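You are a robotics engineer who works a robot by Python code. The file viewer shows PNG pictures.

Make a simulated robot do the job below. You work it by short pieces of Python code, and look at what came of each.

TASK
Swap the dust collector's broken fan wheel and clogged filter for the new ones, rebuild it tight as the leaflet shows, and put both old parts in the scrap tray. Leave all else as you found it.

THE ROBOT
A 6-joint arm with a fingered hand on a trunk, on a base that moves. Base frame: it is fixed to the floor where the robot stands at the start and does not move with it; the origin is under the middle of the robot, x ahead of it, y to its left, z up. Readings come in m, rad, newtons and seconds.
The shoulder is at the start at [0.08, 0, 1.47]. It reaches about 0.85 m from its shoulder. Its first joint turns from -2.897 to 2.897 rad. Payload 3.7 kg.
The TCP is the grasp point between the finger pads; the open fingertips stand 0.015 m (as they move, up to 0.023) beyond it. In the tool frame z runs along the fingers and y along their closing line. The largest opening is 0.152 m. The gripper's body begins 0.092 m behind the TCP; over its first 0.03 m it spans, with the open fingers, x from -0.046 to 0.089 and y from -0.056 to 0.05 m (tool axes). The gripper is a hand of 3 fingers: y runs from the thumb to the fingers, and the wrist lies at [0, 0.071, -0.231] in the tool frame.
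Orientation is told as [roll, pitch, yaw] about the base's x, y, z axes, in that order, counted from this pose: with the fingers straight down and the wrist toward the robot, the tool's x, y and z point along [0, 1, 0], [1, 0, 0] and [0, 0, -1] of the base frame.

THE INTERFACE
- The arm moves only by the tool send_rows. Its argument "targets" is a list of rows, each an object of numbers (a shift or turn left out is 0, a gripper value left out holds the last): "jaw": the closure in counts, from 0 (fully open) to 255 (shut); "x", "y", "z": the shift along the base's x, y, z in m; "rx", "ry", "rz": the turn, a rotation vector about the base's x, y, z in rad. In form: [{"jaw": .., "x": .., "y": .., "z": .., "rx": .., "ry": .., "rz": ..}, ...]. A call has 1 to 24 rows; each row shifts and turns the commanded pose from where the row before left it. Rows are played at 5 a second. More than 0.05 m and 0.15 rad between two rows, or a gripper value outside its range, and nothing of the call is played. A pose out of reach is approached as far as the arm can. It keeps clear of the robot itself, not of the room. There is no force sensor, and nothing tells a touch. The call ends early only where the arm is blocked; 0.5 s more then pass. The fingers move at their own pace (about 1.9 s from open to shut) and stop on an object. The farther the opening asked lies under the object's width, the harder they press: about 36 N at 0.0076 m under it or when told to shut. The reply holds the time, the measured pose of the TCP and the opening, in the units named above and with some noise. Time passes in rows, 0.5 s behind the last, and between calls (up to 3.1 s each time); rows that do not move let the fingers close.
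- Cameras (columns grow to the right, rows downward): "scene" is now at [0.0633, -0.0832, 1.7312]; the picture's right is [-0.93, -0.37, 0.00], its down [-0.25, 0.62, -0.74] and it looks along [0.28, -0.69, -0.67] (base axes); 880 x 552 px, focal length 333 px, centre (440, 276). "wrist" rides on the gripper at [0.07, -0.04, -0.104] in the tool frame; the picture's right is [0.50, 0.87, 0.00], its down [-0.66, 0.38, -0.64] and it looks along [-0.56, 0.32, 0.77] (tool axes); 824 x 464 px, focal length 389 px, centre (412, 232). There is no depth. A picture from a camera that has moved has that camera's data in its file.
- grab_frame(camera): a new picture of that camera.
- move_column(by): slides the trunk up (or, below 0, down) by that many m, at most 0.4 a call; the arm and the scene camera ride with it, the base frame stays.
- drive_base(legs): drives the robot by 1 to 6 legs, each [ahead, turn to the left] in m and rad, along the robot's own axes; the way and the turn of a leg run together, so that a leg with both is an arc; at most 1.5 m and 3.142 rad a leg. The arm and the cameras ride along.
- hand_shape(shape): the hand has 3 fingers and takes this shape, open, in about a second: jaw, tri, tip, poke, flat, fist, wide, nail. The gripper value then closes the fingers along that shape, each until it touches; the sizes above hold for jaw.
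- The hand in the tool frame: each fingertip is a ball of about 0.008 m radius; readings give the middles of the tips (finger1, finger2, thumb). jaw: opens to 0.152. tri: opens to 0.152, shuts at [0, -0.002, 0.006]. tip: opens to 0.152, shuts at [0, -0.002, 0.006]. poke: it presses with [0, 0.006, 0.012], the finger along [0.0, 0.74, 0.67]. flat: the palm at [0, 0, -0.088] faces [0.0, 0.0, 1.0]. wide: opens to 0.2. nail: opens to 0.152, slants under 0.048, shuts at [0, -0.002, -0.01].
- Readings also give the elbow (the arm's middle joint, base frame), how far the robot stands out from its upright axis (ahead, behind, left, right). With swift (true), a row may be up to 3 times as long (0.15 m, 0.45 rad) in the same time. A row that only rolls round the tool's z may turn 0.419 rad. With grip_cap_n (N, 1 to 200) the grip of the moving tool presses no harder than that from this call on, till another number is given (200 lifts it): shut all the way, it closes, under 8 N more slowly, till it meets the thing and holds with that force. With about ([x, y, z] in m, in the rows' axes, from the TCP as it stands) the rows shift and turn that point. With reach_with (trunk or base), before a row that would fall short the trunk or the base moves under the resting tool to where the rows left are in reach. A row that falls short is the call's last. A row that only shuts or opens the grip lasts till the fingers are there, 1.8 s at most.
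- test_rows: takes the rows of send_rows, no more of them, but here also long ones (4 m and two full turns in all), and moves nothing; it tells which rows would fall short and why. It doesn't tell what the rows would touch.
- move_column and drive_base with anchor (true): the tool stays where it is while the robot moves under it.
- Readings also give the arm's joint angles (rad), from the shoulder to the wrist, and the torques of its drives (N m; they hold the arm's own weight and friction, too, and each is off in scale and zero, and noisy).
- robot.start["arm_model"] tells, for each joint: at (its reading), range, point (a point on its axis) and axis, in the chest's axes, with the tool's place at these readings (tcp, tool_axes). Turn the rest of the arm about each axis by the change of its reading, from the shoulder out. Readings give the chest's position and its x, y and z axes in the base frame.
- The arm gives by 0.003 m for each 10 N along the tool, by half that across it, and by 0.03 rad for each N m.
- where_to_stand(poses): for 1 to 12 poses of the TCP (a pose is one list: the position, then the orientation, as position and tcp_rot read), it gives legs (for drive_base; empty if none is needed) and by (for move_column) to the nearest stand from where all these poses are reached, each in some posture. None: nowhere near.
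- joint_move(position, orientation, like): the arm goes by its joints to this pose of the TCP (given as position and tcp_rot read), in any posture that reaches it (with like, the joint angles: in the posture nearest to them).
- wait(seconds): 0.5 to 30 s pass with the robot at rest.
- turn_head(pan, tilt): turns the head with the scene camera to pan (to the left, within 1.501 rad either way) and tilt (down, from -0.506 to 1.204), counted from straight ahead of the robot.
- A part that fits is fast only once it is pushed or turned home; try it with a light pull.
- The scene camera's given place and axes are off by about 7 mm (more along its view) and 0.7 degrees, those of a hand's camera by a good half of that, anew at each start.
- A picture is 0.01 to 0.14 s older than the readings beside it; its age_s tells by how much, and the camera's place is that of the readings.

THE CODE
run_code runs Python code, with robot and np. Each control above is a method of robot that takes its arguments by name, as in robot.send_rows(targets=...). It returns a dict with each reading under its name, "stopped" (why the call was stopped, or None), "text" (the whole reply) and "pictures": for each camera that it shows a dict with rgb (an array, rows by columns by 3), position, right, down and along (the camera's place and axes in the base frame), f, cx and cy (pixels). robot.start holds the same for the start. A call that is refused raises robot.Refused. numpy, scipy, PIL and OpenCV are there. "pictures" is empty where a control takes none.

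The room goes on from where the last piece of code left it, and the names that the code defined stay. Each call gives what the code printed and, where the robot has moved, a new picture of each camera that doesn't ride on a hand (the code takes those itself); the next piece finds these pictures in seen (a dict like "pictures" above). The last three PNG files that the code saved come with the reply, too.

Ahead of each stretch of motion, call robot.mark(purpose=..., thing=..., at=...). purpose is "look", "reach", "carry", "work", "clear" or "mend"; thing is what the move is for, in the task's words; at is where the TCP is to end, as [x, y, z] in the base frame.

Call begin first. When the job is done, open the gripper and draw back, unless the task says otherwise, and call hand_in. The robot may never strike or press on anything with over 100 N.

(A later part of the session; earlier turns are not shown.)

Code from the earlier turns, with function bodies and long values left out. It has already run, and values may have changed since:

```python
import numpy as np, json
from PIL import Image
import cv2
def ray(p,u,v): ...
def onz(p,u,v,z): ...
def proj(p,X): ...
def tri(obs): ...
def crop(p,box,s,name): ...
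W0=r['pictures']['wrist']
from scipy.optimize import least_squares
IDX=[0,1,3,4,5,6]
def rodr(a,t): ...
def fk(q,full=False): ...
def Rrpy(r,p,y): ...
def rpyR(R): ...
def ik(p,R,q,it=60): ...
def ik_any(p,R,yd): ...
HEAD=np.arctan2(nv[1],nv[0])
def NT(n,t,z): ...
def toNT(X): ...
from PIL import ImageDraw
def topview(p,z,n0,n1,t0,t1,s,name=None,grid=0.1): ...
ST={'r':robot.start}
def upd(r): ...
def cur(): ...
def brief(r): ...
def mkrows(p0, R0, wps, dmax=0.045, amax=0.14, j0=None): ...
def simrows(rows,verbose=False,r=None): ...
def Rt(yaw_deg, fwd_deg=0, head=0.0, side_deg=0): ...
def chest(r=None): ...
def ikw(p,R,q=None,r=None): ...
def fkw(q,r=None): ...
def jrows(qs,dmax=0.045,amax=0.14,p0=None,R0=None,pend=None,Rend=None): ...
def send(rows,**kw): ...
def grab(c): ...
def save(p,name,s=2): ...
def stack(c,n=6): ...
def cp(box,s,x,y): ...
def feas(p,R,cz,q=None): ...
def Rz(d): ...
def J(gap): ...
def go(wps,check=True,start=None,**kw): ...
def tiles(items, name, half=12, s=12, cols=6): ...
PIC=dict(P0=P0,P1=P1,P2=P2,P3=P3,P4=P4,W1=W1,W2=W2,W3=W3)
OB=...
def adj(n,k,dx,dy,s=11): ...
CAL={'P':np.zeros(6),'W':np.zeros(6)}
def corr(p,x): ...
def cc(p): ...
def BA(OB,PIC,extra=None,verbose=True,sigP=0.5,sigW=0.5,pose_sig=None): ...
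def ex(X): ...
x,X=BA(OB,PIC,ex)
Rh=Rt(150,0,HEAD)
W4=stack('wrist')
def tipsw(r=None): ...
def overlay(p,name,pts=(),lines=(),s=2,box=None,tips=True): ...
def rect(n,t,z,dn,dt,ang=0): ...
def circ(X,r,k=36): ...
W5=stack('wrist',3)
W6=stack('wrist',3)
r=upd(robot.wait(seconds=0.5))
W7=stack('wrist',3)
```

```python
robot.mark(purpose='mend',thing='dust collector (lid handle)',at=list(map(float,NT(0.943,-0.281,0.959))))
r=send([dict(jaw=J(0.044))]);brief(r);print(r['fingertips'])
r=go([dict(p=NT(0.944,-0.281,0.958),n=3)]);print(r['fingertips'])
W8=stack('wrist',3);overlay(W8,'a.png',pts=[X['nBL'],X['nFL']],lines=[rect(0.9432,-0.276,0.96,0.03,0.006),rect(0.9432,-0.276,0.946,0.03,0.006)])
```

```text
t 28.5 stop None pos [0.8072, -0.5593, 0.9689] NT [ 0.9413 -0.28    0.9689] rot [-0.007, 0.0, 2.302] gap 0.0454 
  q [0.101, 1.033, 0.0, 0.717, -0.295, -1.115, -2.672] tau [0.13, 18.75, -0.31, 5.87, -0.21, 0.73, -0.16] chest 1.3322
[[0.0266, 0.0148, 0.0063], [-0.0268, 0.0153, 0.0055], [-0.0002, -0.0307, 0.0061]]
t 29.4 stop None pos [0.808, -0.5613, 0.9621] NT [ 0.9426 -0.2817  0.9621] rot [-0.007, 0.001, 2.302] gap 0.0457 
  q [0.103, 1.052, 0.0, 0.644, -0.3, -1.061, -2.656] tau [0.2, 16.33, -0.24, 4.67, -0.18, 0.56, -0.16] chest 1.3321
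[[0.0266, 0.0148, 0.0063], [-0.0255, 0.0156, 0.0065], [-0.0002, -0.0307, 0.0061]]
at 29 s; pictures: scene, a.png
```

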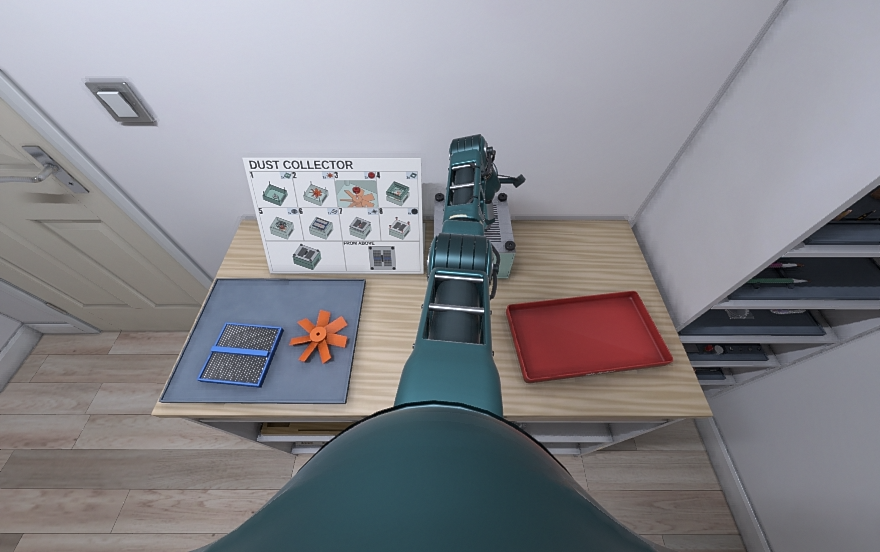

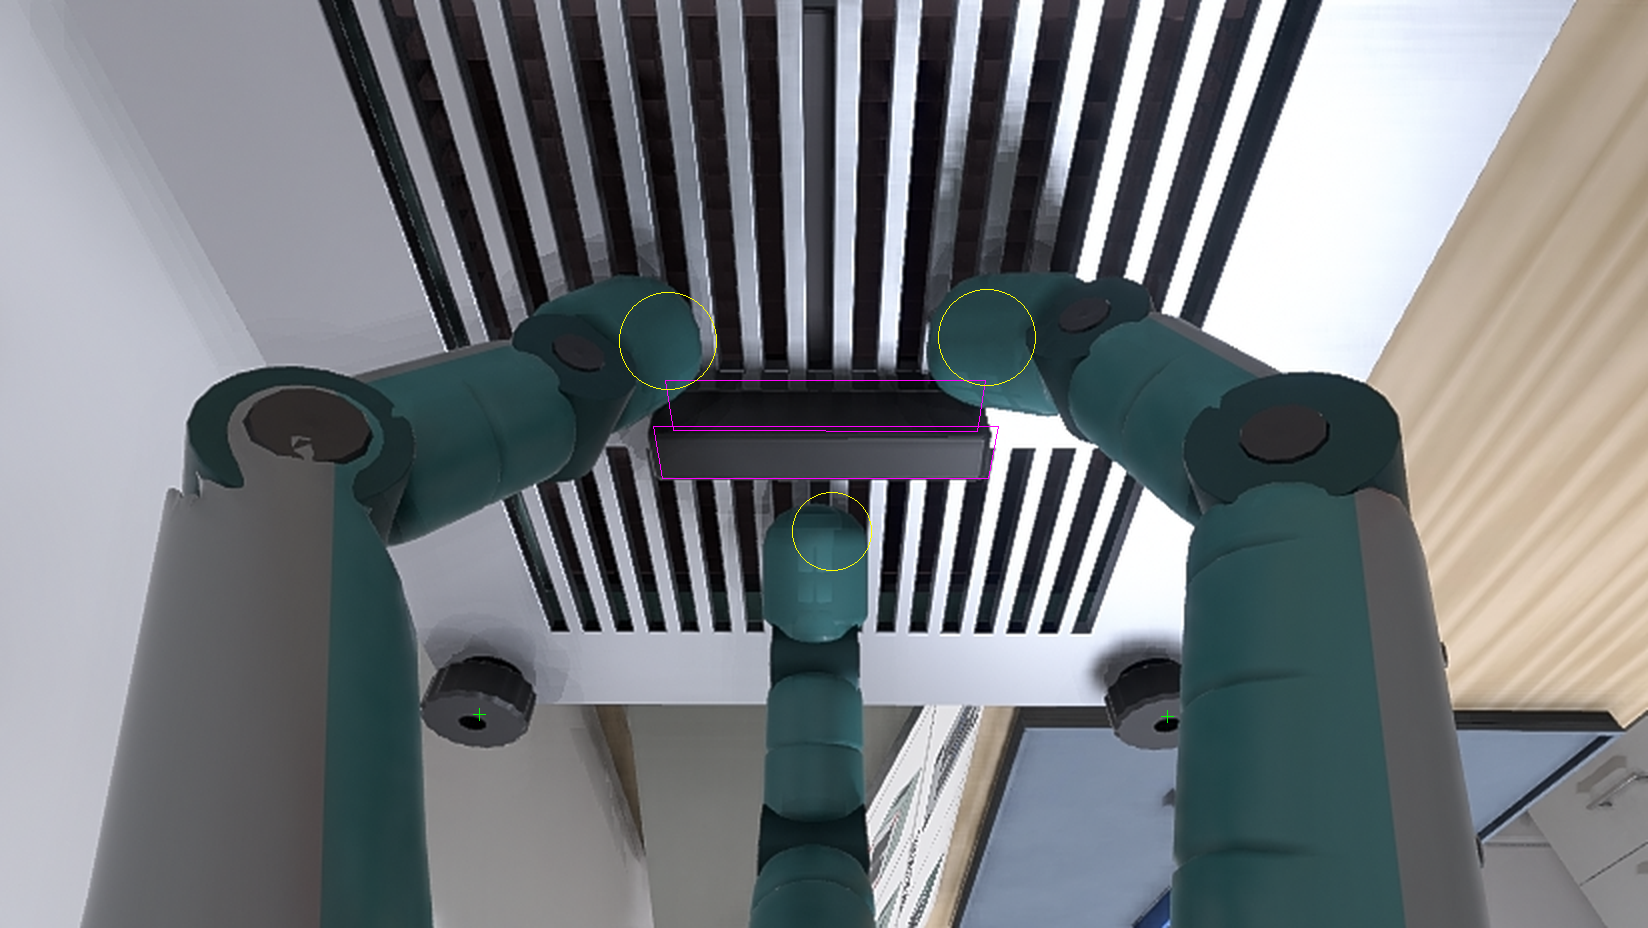

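```python
def vec(v): return dict(x=float(v[0]),y=float(v[1]),z=float(v[2]))
r=send([dict(jaw=255),dict(),dict()]);brief(r);print(r['fingertips'])
W9=grab('wrist')
robot.mark(purpose='carry',thing='dust collector',at=list(map(float,NT(0.72,-0.25,0.961))))
r=send([vec(NT(-0.005,0,0))]*3);brief(r);print(r['fingertips'])
W10=grab('wrist');save(W9,'a.png',1.5);save(W10,'b.png',1.5)
```

```text
t 30.5 stop None pos [0.8104, -0.5623, 0.9607] NT [ 0.9452 -0.2819  0.9607] rot [-0.007, 0.004, 2.302] gap 0.0257 
  q [0.103, 1.054, 0.0, 0.639, -0.304, -1.056, -2.653] tau [-0.04, 15.15, -0.42, 4.76, -0.16, 0.32, -0.19] chest 1.3329
[[0.0198, 0.0108, 0.0061], [-0.0176, 0.0105, 0.0055], [0.0009, -0.0191, 0.0055]]
t 31.6 stop None pos [0.7969, -0.5607, 0.9602] NT [ 0.9319 -0.2846  0.9602] rot [-0.007, 0.008, 2.3] gap 0.0164 
  q [0.106, 0.96, 0.0, 0.838, -0.288, -1.152, -2.69] tau [-2.35, 15.03, -0.29, 3.88, 0.84, -0.4, -0.1] chest 1.3328
[[0.0084, 0.0049, 0.0037], [-0.0161, 0.0094, 0.0043], [0.0, -0.0088, 0.0031]]
at 32 s; pictures: scene, a.png, b.png
```

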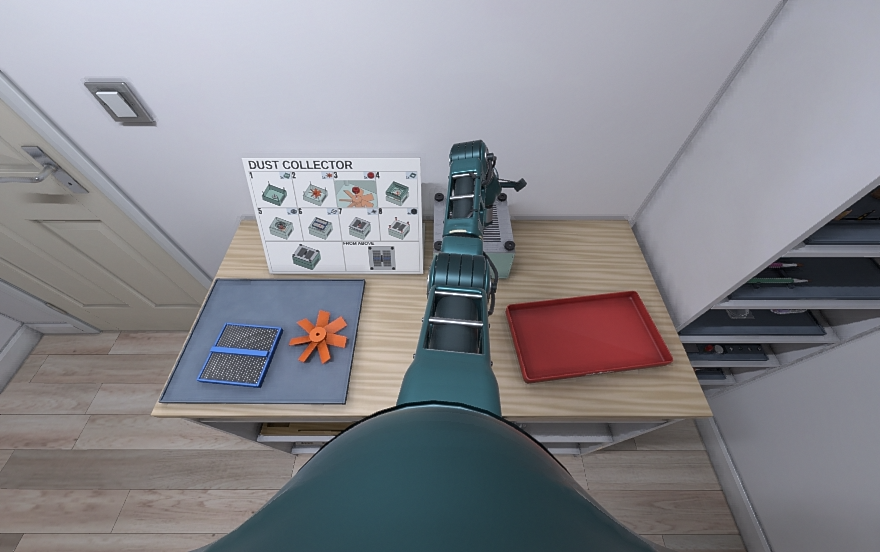

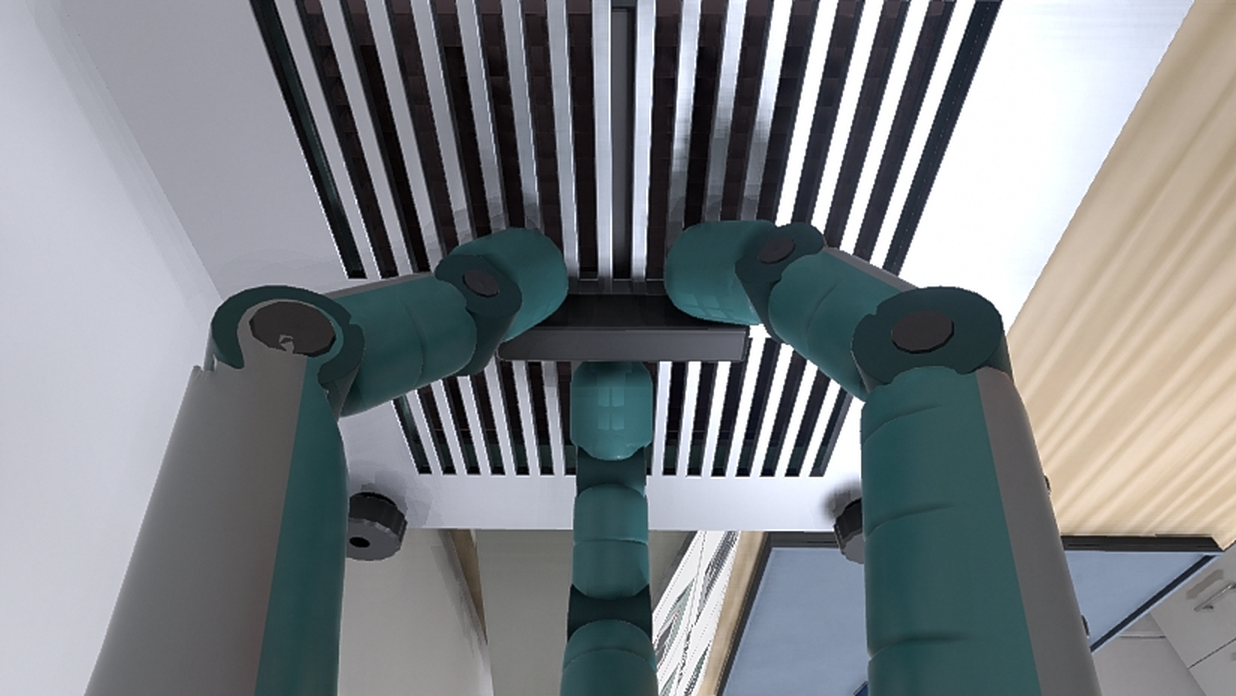

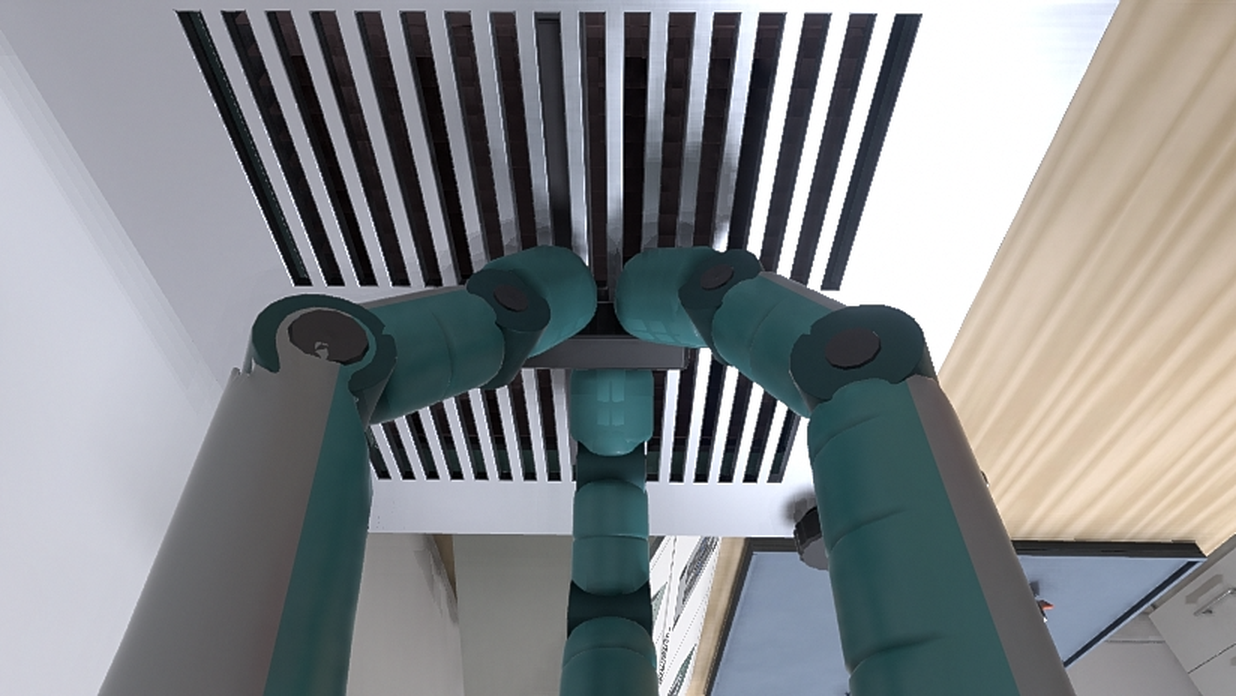

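```python
robot.mark(purpose='mend',thing='dust collector (lid handle)',at=list(map(float,NT(0.9435,-0.251,0.962))))
r=send([dict(jaw=J(0.04))])
r=go([dict(p=NT(0.936,-0.281,0.982),jaw=J(0.084),n=2),dict(p=NT(0.9445,-0.251,0.982),n=2),dict(p=NT(0.9445,-0.251,0.964),n=2)])
print([toNT(a) for a in tipsw()])
W11=stack('wrist',3);overlay(W11,'a.png',pts=[X['nBL'],X['nFL']],lines=[rect(0.9432,-0.276,0.96,0.03,0.006),rect(0.9432,-0.276,0.946,0.03,0.006)])
```

```text
t 34.7 stop None pos [0.8163, -0.5327, 0.9617] NT [ 0.9416 -0.2519  0.9617] rot [-0.005, -0.001, 2.301] gap 0.0844 
  q [0.051, 1.037, 0.0, 0.681, -0.332, -1.101, -2.608] tau [-0.58, 17.57, -0.39, 6.09, -0.21, 0.79, -0.08] chest 1.3329
[array([ 0.898 , -0.2773,  0.9552]), array([ 0.9416, -0.2011,  0.9548]), array([ 0.9844, -0.2774,  0.9554])]
at 35 s; pictures: scene, a.png
```

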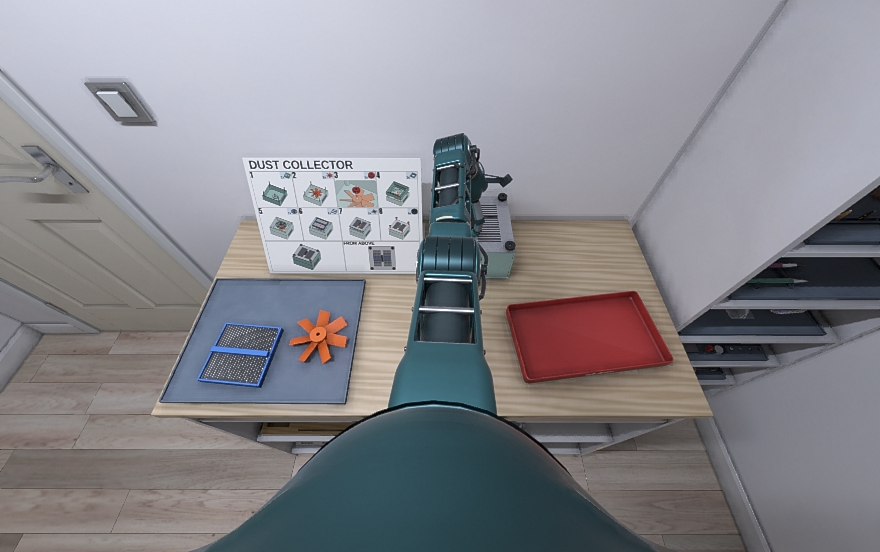

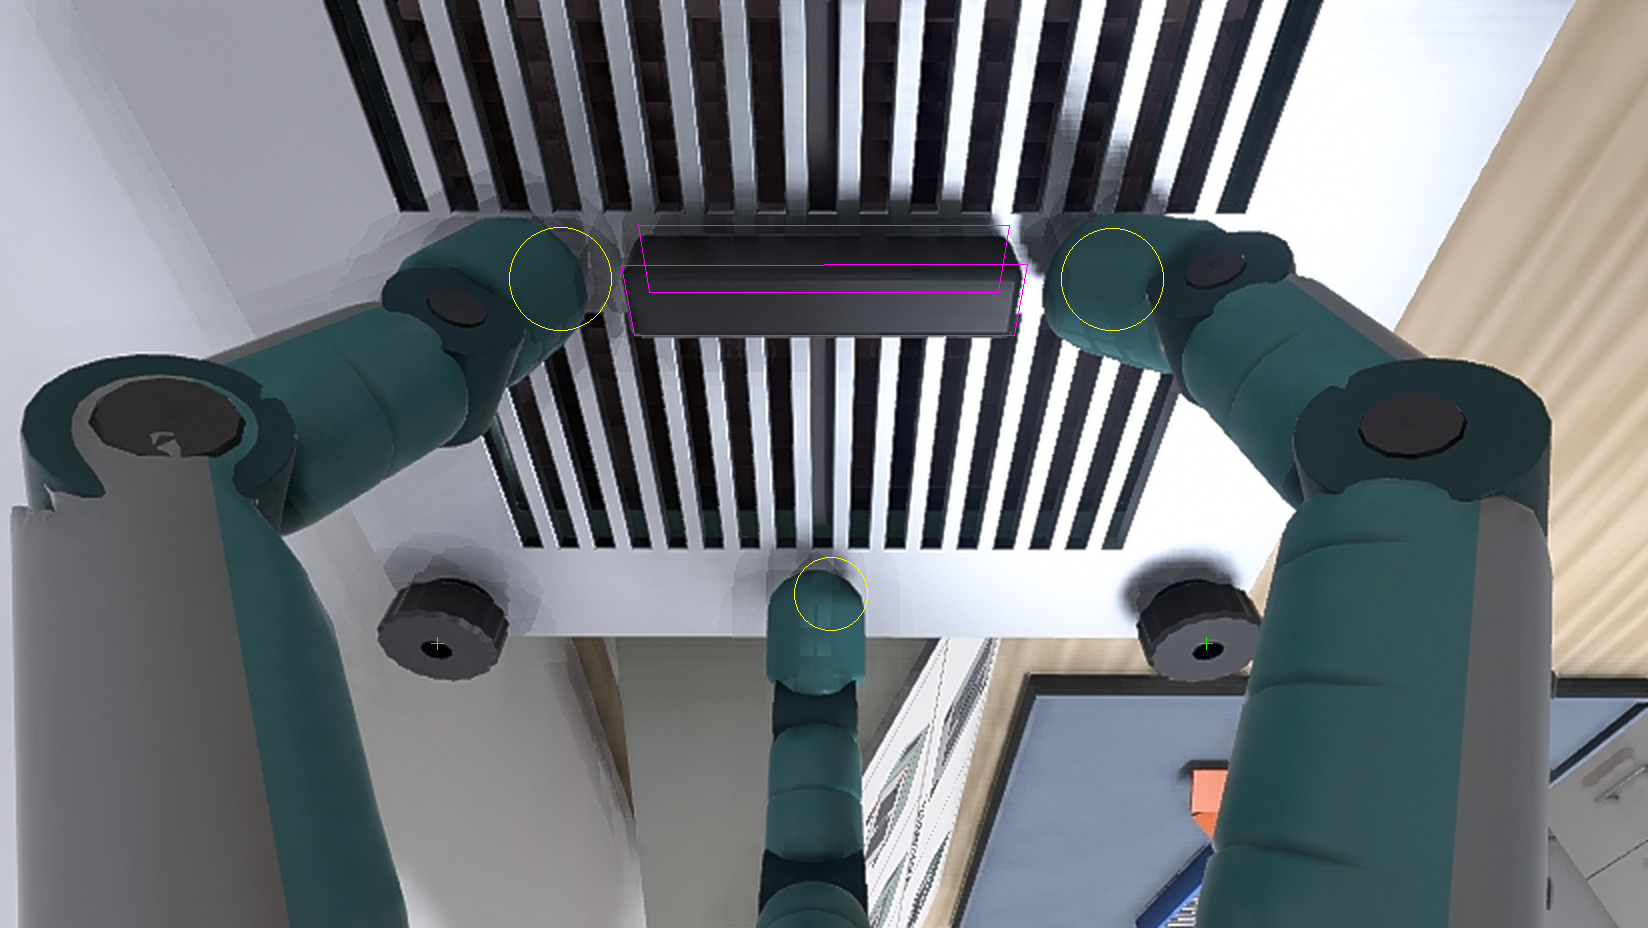

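```python
def force(r,r0):
    q=np.array(r['joint angles']);pp,RR,ps,axs=fk(q,True);Jv=np.cross(axs,pp-ps)
    d=(np.array(r['joint torques'])-np.array(r0['joint torques']))[IDX]
    w=1/np.array([0.5,0.8,0.4,0.1,0.15,0.06])
    F=np.linalg.lstsq(Jv*w[:,None],d*w,rcond=None)[0]
    return toNT(chest(r)[1]@F)   # force the hand exerts
r0=ST['r']
robot.mark(purpose='carry',thing='dust collector',at=list(map(float,NT(0.72,-0.25,0.961))))
r=send([vec(NT(-0.007,0,0))]*2);brief(r);print(r['fingertips'],[toNT(a) for a in tipsw()],force(r,r0))
W12=stack('wrist',2);overlay(W12,'a.png',pts=[X['nBL'],X['nFL']],lines=[rect(0.9432,-0.276,0.96,0.03,0.006),rect(0.9432,-0.276,0.946,0.03,0.006)])
```

```text
t 35.6 stop None pos [0.8088, -0.5297, 0.9619] NT [ 0.9336 -0.2514  0.9619] rot [-0.004, 0.003, 2.305] gap 0.0866 
  q [0.052, 0.96, 0.0, 0.848, -0.316, -1.18, -2.644] tau [0.6, 15.55, -0.16, 4.22, -0.3, -0.34, -0.26] chest 1.3326
[[0.0428, 0.0242, 0.0063], [-0.044, 0.0254, 0.0071], [0.0001, -0.0531, 0.0058]] [array([ 0.8913, -0.2765,  0.9554]), array([ 0.9334, -0.2006,  0.9549]), array([ 0.9796, -0.2778,  0.9563])] [-4.0853 -0.4332 -2.2427]
at 36 s; pictures: scene, a.png
```

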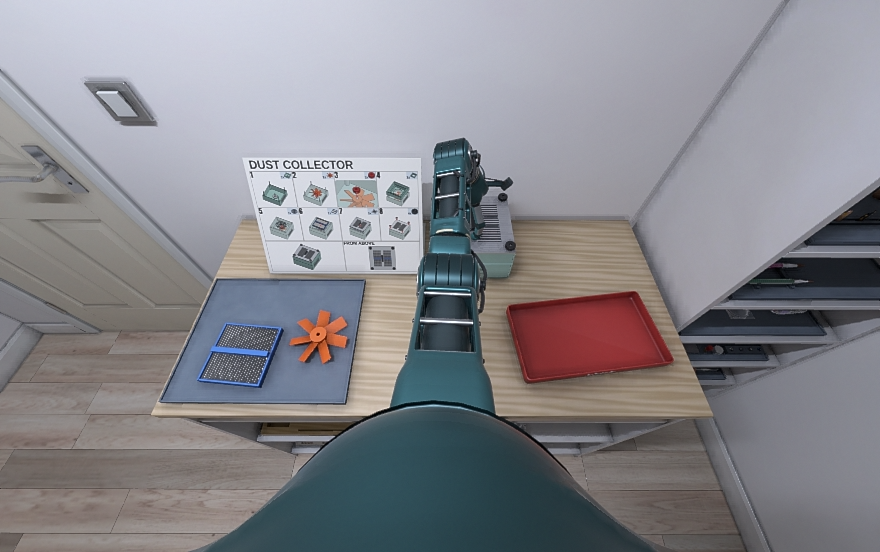

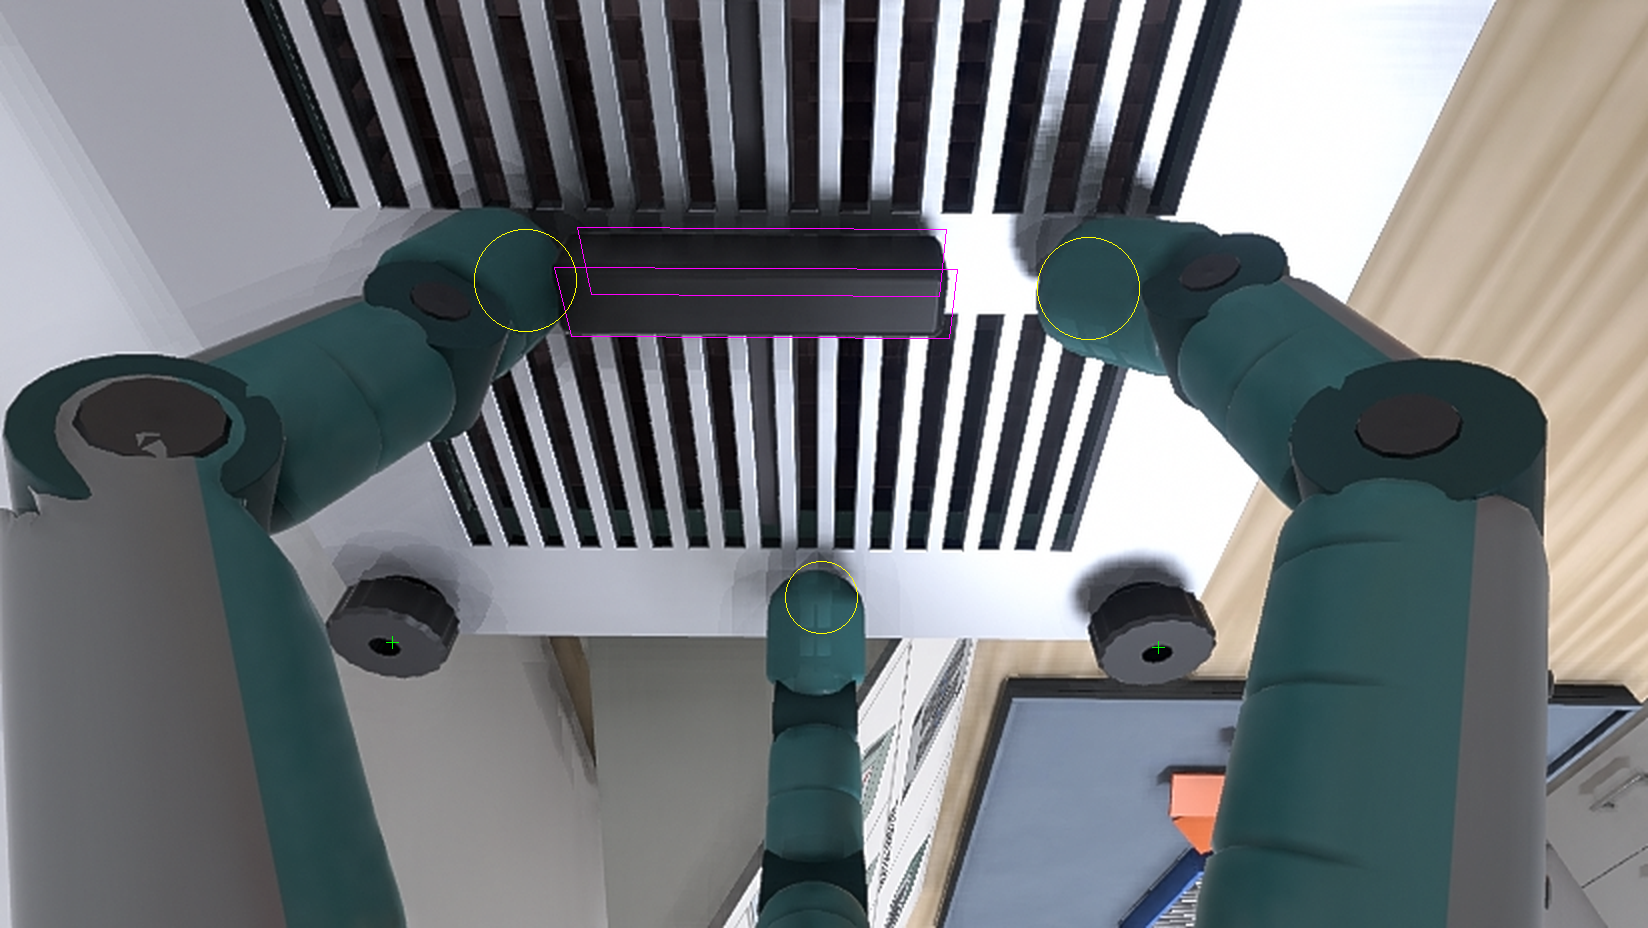

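```python
for i in range(3):
    r=send([vec(NT(-0.006,0,0))]);brief(r);F=force(r,r0);tp=toNT(tipsw()[2]);print(r['fingertips'],tp,F)
    if abs(F[0])>18 or tp[0]<0.974: break
W13=stack('wrist',2);overlay(W13,'a.png',pts=[X['nBL'],X['nFL']],lines=[rect(0.9432,-0.276,0.96,0.03,0.006),rect(0.9432,-0.276,0.946,0.03,0.006)])
```

```text
t 36.3 stop None pos [0.8045, -0.527, 0.9629] NT [ 0.9286 -0.2502  0.9629] rot [-0.01, 0.005, 2.313] gap 0.089 
  q [0.052, 0.93, 0.0, 0.913, -0.307, -1.206, -2.66] tau [2.13, 14.68, -0.22, 3.64, -0.76, -1.45, -0.52] chest 1.3318
[[0.0419, 0.0245, 0.006], [-0.0421, 0.0241, 0.0063], [0.0003, -0.0564, 0.0061]] [ 0.9777 -0.278   0.9571] [-8.9519 -1.719  -1.1851]
t 37.0 stop None pos [0.8006, -0.52, 0.9623] NT [ 0.9227 -0.2447  0.9623] rot [-0.013, 0.005, 2.321] gap 0.0814 
  q [0.049, 0.902, 0.0, 0.974, -0.297, -1.237, -2.674] tau [6.08, 14.77, -0.21, 4.25, -2.19, -1.13, -0.73] chest 1.3322
[[0.0437, 0.0252, 0.0057], [-0.0427, 0.0247, 0.006], [-0.0002, -0.0479, 0.006]] [ 0.9649 -0.2676  0.9565] [-6.8952 -7.495  -1.736 ]
at 37 s; pictures: scene, a.png
```

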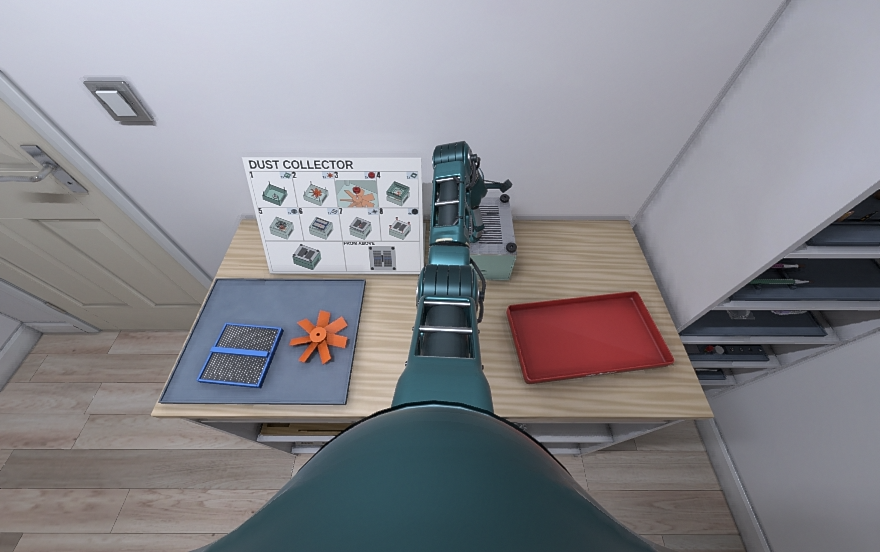

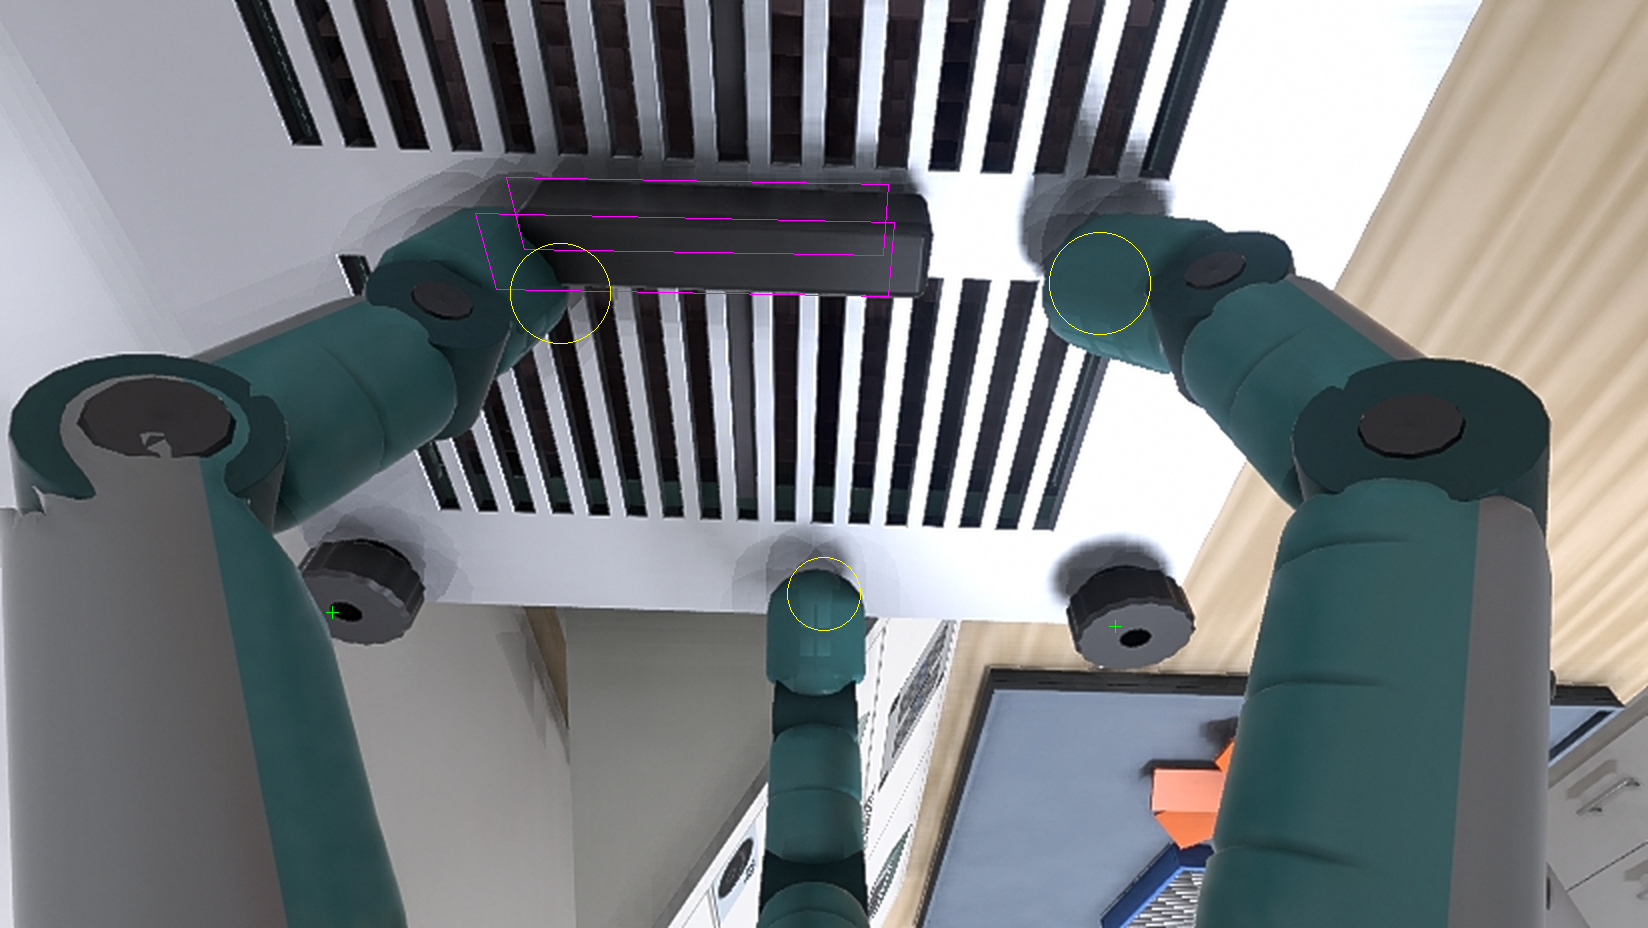

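```python
PIC.update(W4=W4,W8=W8,W11=W11,W12=W12)
OB['nBL'].update(W4=(250,319.5),W8=(236,361),W11=(218,324.5),W12=(192.5,323));OB['nFL'].update(W4=(569.5,321),W11=(603.5,324.5),W12=(578.5,326.5))
OB['matBR'].update(W4=(507,343),W8=(510.5,363.5),W11=(516,349.5),W12=(506.5,349))
for k in('hA','hB','hC','hD'): OB.pop(k)
its=[(PIC[k],*OB[n][k],n+' '+k) for n in('nBL','nFL','matBR') for k in OB[n] if k in('W4','W8','W11','W12')]+[(W13,173,305.5,'BL13'),(W13,567,318.5,'FL13')]
tiles(its,'a.png',half=12,s=9,cols=7)
```

```text
at 37 s; pictures: a.png
```

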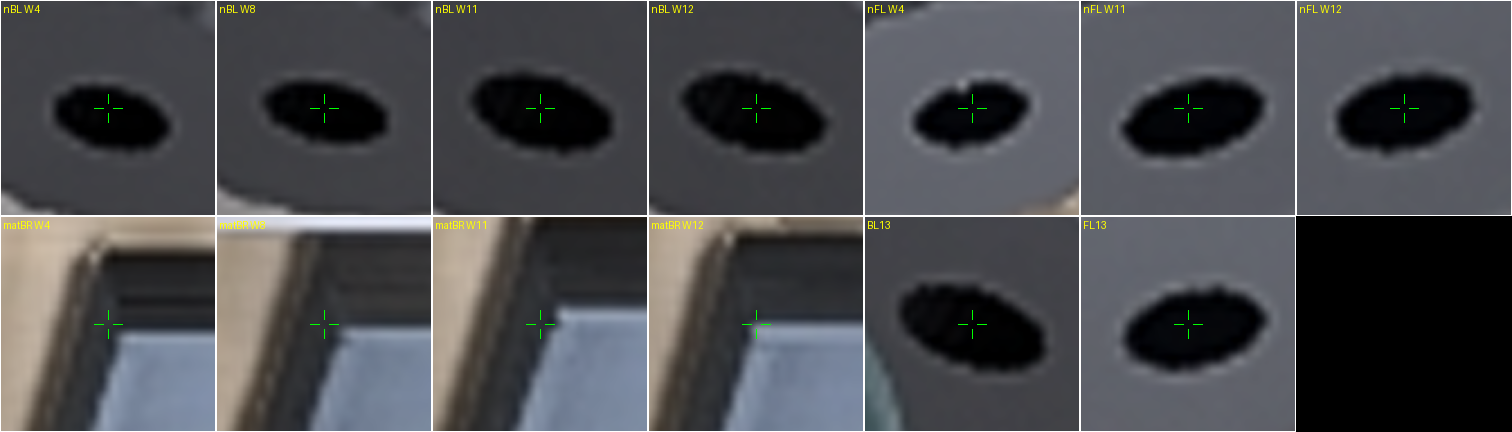

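```python
for a in [('nBL','W4',3,10),('nBL','W8',1,4),('nBL','W11',1,4),('nBL','W12',-2,4),('nFL','W4',-2,7),('nFL','W11',5,9),('nFL','W12',0,4)]: adj(*a,s=9)
for k in('W4','W8','W11','W12'): OB['matBR'].pop(k)
ps=[grab('wrist') for i in range(10)]
print(np.std([p['position'] for p in ps],0),np.std([p['along'] for p in ps],0),np.std([p['right'] for p in ps],0))
# nominal wrist camera in the tool frame
r=ST['r'];Rw=Rrpy(*r['tcp_rot']);p=ps[0]
print(Rw.T@(p['position']-np.array(r['position'])),Rw.T@p['right'],Rw.T@p['down'],Rw.T@p['along'])
s_=robot.start;Rw=Rrpy(*s_['tcp_rot']);p=W0
print(Rw.T@(p['position']-np.array(s_['position'])),Rw.T@p['right'],Rw.T@p['down'],Rw.T@p['along'])
```

```text
[0. 0. 0.] [0. 0. 0.] [0. 0. 0.]
[ 0.07   -0.04   -0.1045] [ 0.4975  0.8675 -0.0024] [-0.6644  0.3793 -0.644 ] [-0.5578  0.3219  0.765 ]
[ 0.0692 -0.0387 -0.1043] [0.4975 0.8675 0.0019] [-0.6641  0.3822 -0.6426] [-0.5581  0.3184  0.7662]
at 37 s; pictures: none, as the robot has not moved
```

```python
az=np.arctan2(0.4975,0.8675);er=np.array([np.cos(az),-np.sin(az),0])
WN=dict(position=0.0805*er+[0,0,-0.1043],right=np.array([np.sin(az),np.cos(az),0]),along=-er*np.sin(np.radians(40))+[0,0,np.cos(np.radians(40))],f=388.7,cx=412.,cy=232.)
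WN['down']=np.cross(WN['along'],WN['right'])
def toolof(p):
    C=np.stack([p['right'],p['down'],p['along']],1);u,_,v=np.linalg.svd(C);C=u@v
    Cn=np.stack([WN['right'],WN['down'],WN['along']],1);R=C@Cn.T
    return np.array(p['position'])-R@WN['position'],R
def BA(OB,PIC,extra=None,verbose=True,sigP=0.5,sigW=0.4,show=None):
    names=list(OB);X0=[tri([(cc(PIC[k]),*uv) for k,uv in OB[n].items()])[0] for n in names]
    keys=sorted({k for n in names for k in OB[n]})
    def unpack(x):
        pics={}
        for i,k in enumerate(keys):
            pics[k]=corr(corr(PIC[k],x[:6] if k[0]=='P' else x[6:12]),x[12+6*i:18+6*i])
        return pics,dict(zip(names,x[12+6*len(keys):].reshape(-1,3)))
    def res(x):
        pics,X=unpack(x);o=[x[:3]/0.005,x[3:6]/0.009,x[6:9]/0.003,x[9:12]/0.005]
        w=corr(WN,x[6:12])
        o.append([(proj(w,[0.0217,-0.0125,0.006])[0]-407.0)/1.5,(proj(w,[-0.0433,0.025,0.006])[0]-407.75)/0.7,(proj(w,[-0.048,0.0277,-0.04])[0]-407.3)/0.7])
        for i,k in enumerate(keys):
            sg=(0.003,0.003) if k in('P0','P1','W0') else (0.0002,0.0008)
            o+=[x[12+6*i:15+6*i]/sg[0],x[15+6*i:18+6*i]/sg[1]]
        for n in names:
            for k,uv in OB[n].items(): o.append((proj(pics[k],X[n])-uv)/(sigP if k[0]=='P' else sigW))
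        if extra: o.append(np.array(extra(X)))
        return np.concatenate(o)
    x0=np.r_[CAL['P'],CAL['W'],np.zeros(6*len(keys)),np.ravel(X0)]
    s=least_squares(res,x0,loss='soft_l1',f_scale=1.5,x_scale=0.001,max_nfev=40);pics,X=unpack(s.x)
    cov=np.linalg.pinv(s.jac.T@s.jac);sd=np.sqrt(np.diag(cov))
    if verbose:
        print('P',s.x[:6],sd[:6]);print('W',s.x[6:12],sd[6:12])
        for i,n in enumerate(names):
            if show is None or n in show: print(n,toNT(X[n]),sd[12+6*len(keys)+3*i:][:3].round(4),{k:(proj(cc2(PIC[k],s.x),X[n])-uv).round(1).tolist() for k,uv in OB[n].items()})
    return s.x,X
def cc2(p,x): return corr(p,x[6:12] if p['f']>360 else x[:6])
x,X=BA(OB,PIC,ex);CAL['P']=x[:6].copy();CAL['W']=x[6:12].copy()
zN=X['nBL'][2]
bl=toNT(onz(cc(W13),173,305.9,zN));fl=toNT(onz(cc(W13),567.8,319,zN));print(bl,fl)
print(toNT(toolof(W13)[0]),toNT(ST['r']['position']))
```

```text
P [-0.0001  0.0004  0.0013 -0.0116  0.0017  0.0029] [0.003  0.0032 0.0029 0.0033 0.003  0.0028]
W [ 0.0019 -0.0015  0.     -0.0046 -0.0011 -0.0005] [0.0004 0.0023 0.0012 0.0021 0.0026 0.0024]
nBL [ 1.0286 -0.1895  0.9599] [0.0008 0.0018 0.002 ] {'P0': [-1.7, 0.5], 'P1': [0.4, -0.1], 'P2': [0.3, -0.1], 'W2': [0.4, 0.3], 'W3': [-1.9, 1.0], 'W4': [1.2, -0.1], 'W8': [1.0, -1.2], 'W11': [-2.5, -0.4], 'W12': [0.5, 0.6]}
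nFL [ 0.8564 -0.1895  0.96  ] [0.0007 0.0018 0.0019] {'P0': [-1.6, 0.9], 'P1': [0.5, -0.2], 'P2': [0.3, -0.1], 'W2': [0.3, 0.2], 'W3': [-0.9, 1.5], 'W4': [-0.1, -0.1], 'W11': [-1.0, -0.4], 'W12': [0.4, -0.1]}
nBR [ 1.0271 -0.36    0.9599] [0.0018 0.0024 0.002 ] {'P0': [-1.3, 0.8], 'P1': [0.3, -0.0], 'P2': [0.2, 0.2], 'P4': [-0.3, -0.3]}
nFR [ 0.8554 -0.3596  0.9599] [0.0016 0.0022 0.002 ] {'P0': [-1.4, 1.1], 'P1': [0.4, 0.1], 'P2': [0.1, 0.0], 'P4': [0.1, -0.2]}
matBR [0.8361 0.0104 0.8426] [0.0011 0.0014 0.0021] {'P0': [-2.1, 1.2], 'P1': [-0.4, -0.2], 'P3': [-0.7, 0.0], 'P4': [-0.9, -0.4], 'W1': [-0.1, -0.6], 'W2': [0.3, -0.0], 'W3': [-0.8, 1.2]}
matBL [0.8385 0.4083 0.8427] [0.0021 0.002  0.0023] {'P1': [0.5, 0.3], 'P3': [0.1, -0.3], 'P4': [0.1, -0.4], 'W1': [0.4, -0.1], 'W2': [0.1, -0.3], 'W3': [-0.9, 1.3]}
hub [0.6677 0.0943 0.8632] [0.0015 0.0017 0.0021] {'P0': [-2.2, 1.8], 'P1': [0.3, -0.0], 'P3': [0.0, 0.2], 'P4': [0.0, -0.1], 'W2': [0.2, 0.1]}
lfBL [0.8592 0.2721 0.8365] [0.0022 0.0019 0.0026] {'P0': [-2.5, 2.4], 'P1': [0.5, 0.2], 'P3': [-0.2, 0.3], 'P4': [0.2, 0.2], 'W1': [-0.3, 0.1]}
lfTR [ 1.0071 -0.145   1.0953] [0.0009 0.0018 0.0021] {'P0': [-1.6, 1.1], 'P1': [0.3, 0.6], 'P3': [0.1, 0.1], 'P4': [-0.0, 0.4], 'W2': [0.1, 0.2]}
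tabFR [ 0.4939 -0.7651  0.833 ] [0.0029 0.0047 0.0037] {'P0': [-1.0, 0.9], 'P1': [0.1, -0.1], 'P3': [-0.1, 0.2], 'P4': [0.0, -0.3]}
tabFL [0.4964 0.4207 0.8331] [0.0027 0.003  0.0036] {'P1': [0.5, -0.4], 'P3': [-0.1, 0.3], 'P4': [-0.0, -0.1]}
[ 1.0231 -0.1917  0.9599] [ 0.851  -0.1875  0.9599]
[ 0.9223 -0.2447  0.9626] [ 0.9227 -0.2447  0.9623]
at 37 s; pictures: none, as the robot has not moved
```

```python
Rg=Rt(160,0,HEAD)
print(feas(NT(0.958,-0.274,0.961),Rg,1.333),feas(NT(0.745,-0.245,0.961),Rg,1.333),feas(NT(0.745,-0.245,0.961),Rt(155,0,HEAD),1.333))
robot.mark(purpose='mend',thing='dust collector (lid handle)',at=list(map(float,NT(0.958,-0.274,0.961))))
r=send([vec(NT(0.016,0,0.002))]+[vec(NT(0,0,0.01))]*2);brief(r)
r=go([dict(p=NT(0.957,-0.274,0.982),R=Rg,jaw=J(0.044),n=3),dict(n=1)])
W14=stack('wrist',2);overlay(W14,'a.png',lines=[rect(0.935,-0.2756,0.96,0.03,0.006,-1.4),rect(0.935,-0.2756,0.946,0.03,0.006,-1.4)])
```

```text
(np.float64(0.16), array([ 0.1099,  1.1186,  0.    ,  0.4982, -0.1904, -0.9407, -2.8398])) (np.float64(0.04), array([ 0.0931,  0.389 ,  0.    ,  1.9737, -0.1651, -1.6787, -2.9576])) (np.float64(0.12), array([ 0.0772,  0.3935,  0.    ,  1.966 , -0.2302, -1.6899, -2.8854]))
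t 38.1 stop None pos [0.8096, -0.5304, 0.9838] NT [ 0.9345 -0.2518  0.9838] rot [-0.005, -0.001, 2.3] gap 0.0844 
  q [0.051, 0.99, 0.0, 0.866, -0.312, -1.232, -2.656] tau [-0.18, 18.76, -0.34, 5.94, -0.32, 0.84, -0.11] chest 1.3319
t 39.3 stop None pos [0.8228, -0.5576, 0.9823] NT [ 0.9556 -0.2735  0.9823] rot [0.004, -0.007, 2.475] gap 0.0418 
  q [0.105, 1.121, 0.0, 0.578, -0.188, -1.028, -2.852] tau [0.06, 18.75, -0.22, 5.87, -0.15, 0.84, -0.11] chest 1.333
at 39 s; pictures: scene, a.png
```

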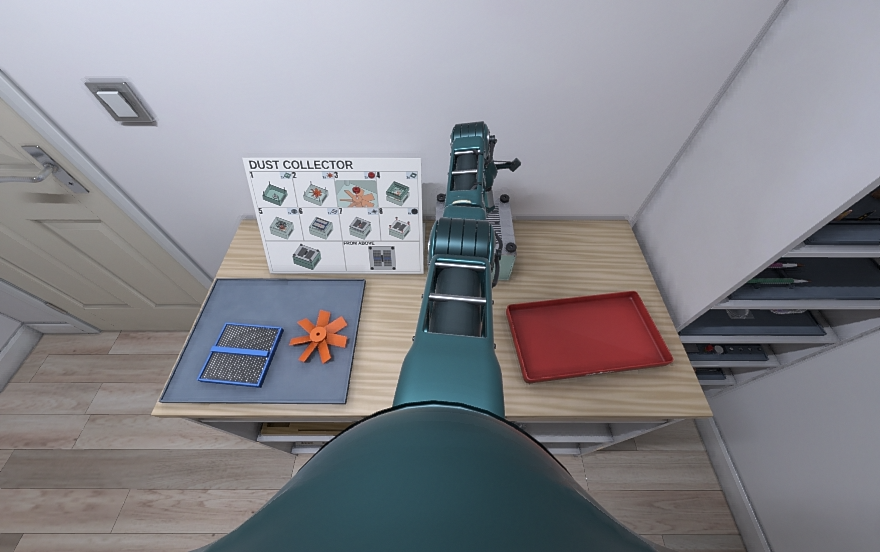

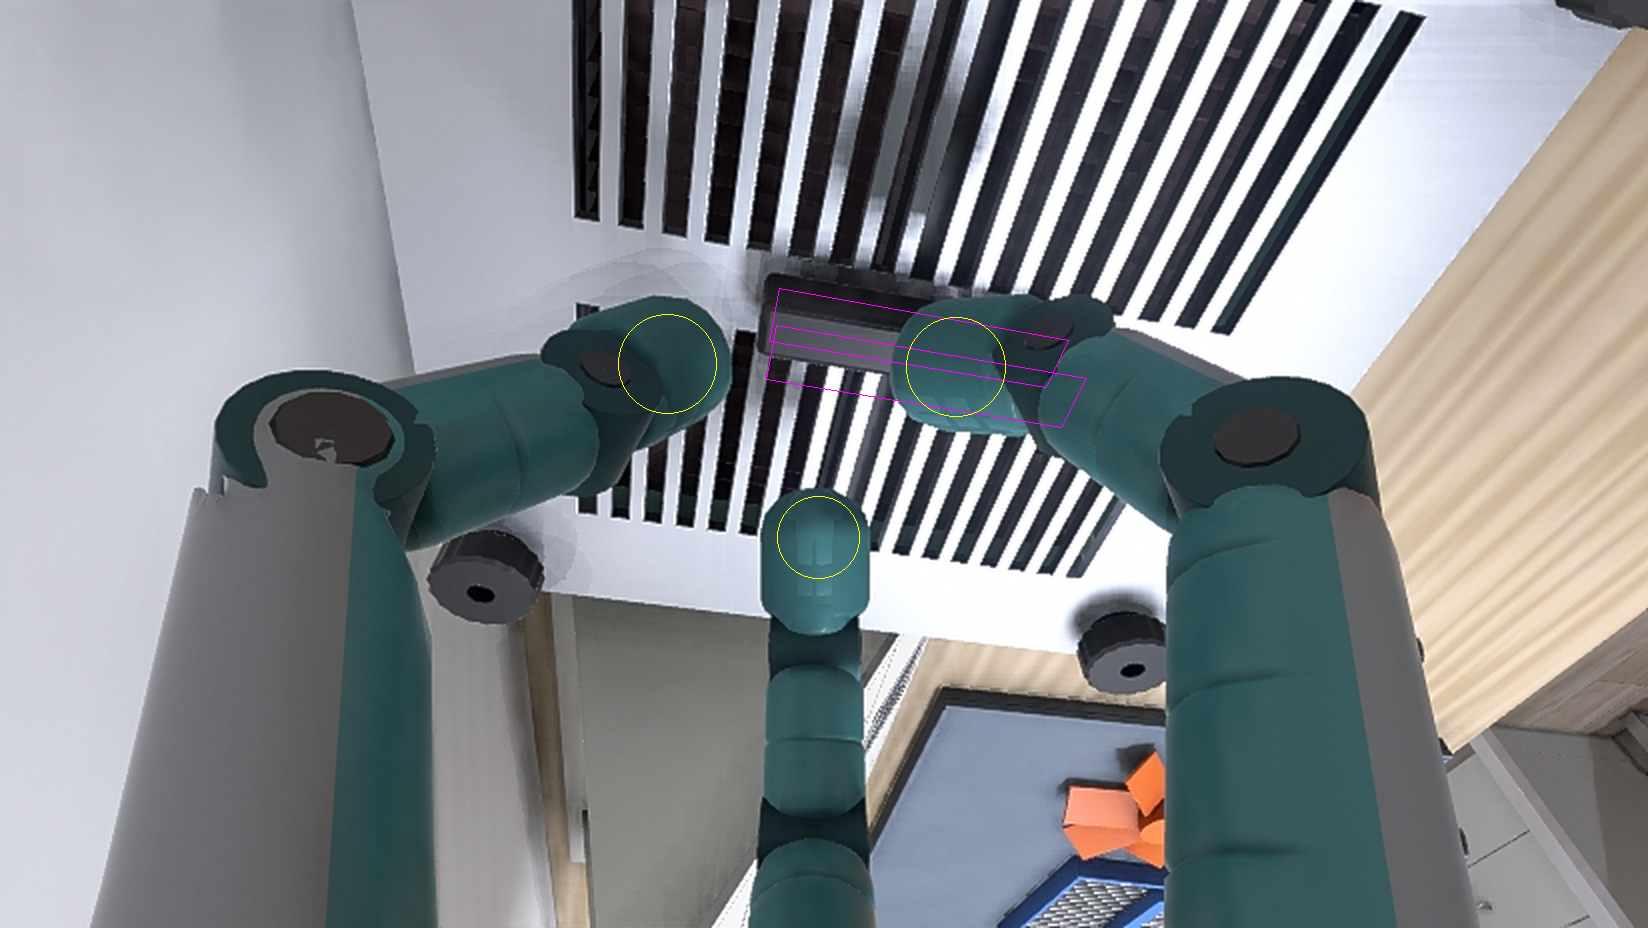

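```python
def blob(p,u,v,thr=25,R=16):
    g=p['rgb'].astype(float).mean(2);u0,v0=int(u)-R,int(v)-R
    m=(g[v0:v0+2*R,u0:u0+2*R]<thr).astype(np.uint8);n,lab,st,ce=cv2.connectedComponentsWithStats(m)
    i=1+np.argmin(np.linalg.norm(ce[1:]-[u-u0,v-v0],axis=1));return ce[i]+[u0+.5,v0+.5]
W14=stack('wrist',2)
bl=toNT(onz(cc(W14),*blob(W14,240,296.5),zN));fl=toNT(onz(cc(W14),*blob(W14,566,334.5),zN));print(bl,fl)
e1=(bl-fl)/np.linalg.norm(bl-fl);cen=(bl+fl)/2+0.086*np.array([e1[1],-e1[0],0]);ang=np.degrees(np.arctan2(e1[1],e1[0]));print(cen,ang)
tg=cen+0.0225*e1+[0,0.002,0]
r=go([dict(p=NT(tg[0],tg[1],0.972),n=1),dict(p=NT(tg[0],tg[1],0.9605),n=2)]);r0=r
r=send([dict(jaw=255),dict(),dict()],grip_cap_n=20);brief(r);print(r['fingertips'],force(r,r0))
W15=grab('wrist');overlay(W15,'a.png',lines=[rect(cen[0],cen[1],0.96,0.03,0.006,ang)])
```

```text
[ 1.0256 -0.1965  0.9599] [ 0.8558 -0.1933  0.9599]
[ 0.9391 -0.2809  0.9599] -1.0810148318682615
2 [ 0.827 -0.565  0.961] [ 0.11  1.23  0.    0.24 -0.22 -0.8  -2.81] 0.0015
t 40.2 stop None pos [0.8258, -0.565, 0.9626] NT [ 0.9607 -0.2796  0.9626] rot [0.0, 0.002, 2.482] gap 0.0423 
  q [0.115, 1.216, 0.0, 0.278, -0.202, -0.819, -2.824] tau [-0.21, 16.87, -0.44, 4.79, -0.01, 0.46, -0.18] chest 1.3322
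t 41.5 stop None pos [0.8262, -0.565, 0.9625] NT [ 0.9611 -0.2795  0.9625] rot [0.0, 0.004, 2.482] gap 0.0145 
  q [0.115, 1.218, 0.0, 0.279, -0.202, -0.819, -2.824] tau [-0.32, 16.42, -0.28, 4.48, -0.11, 0.37, -0.19] chest 1.3319
[[0.0184, 0.0108, 0.0062], [-0.0115, 0.0062, 0.0061], [-0.0003, -0.015, 0.007]] [-0.1843 -0.2393 -0.6507]
at 41 s; pictures: scene, a.png
```

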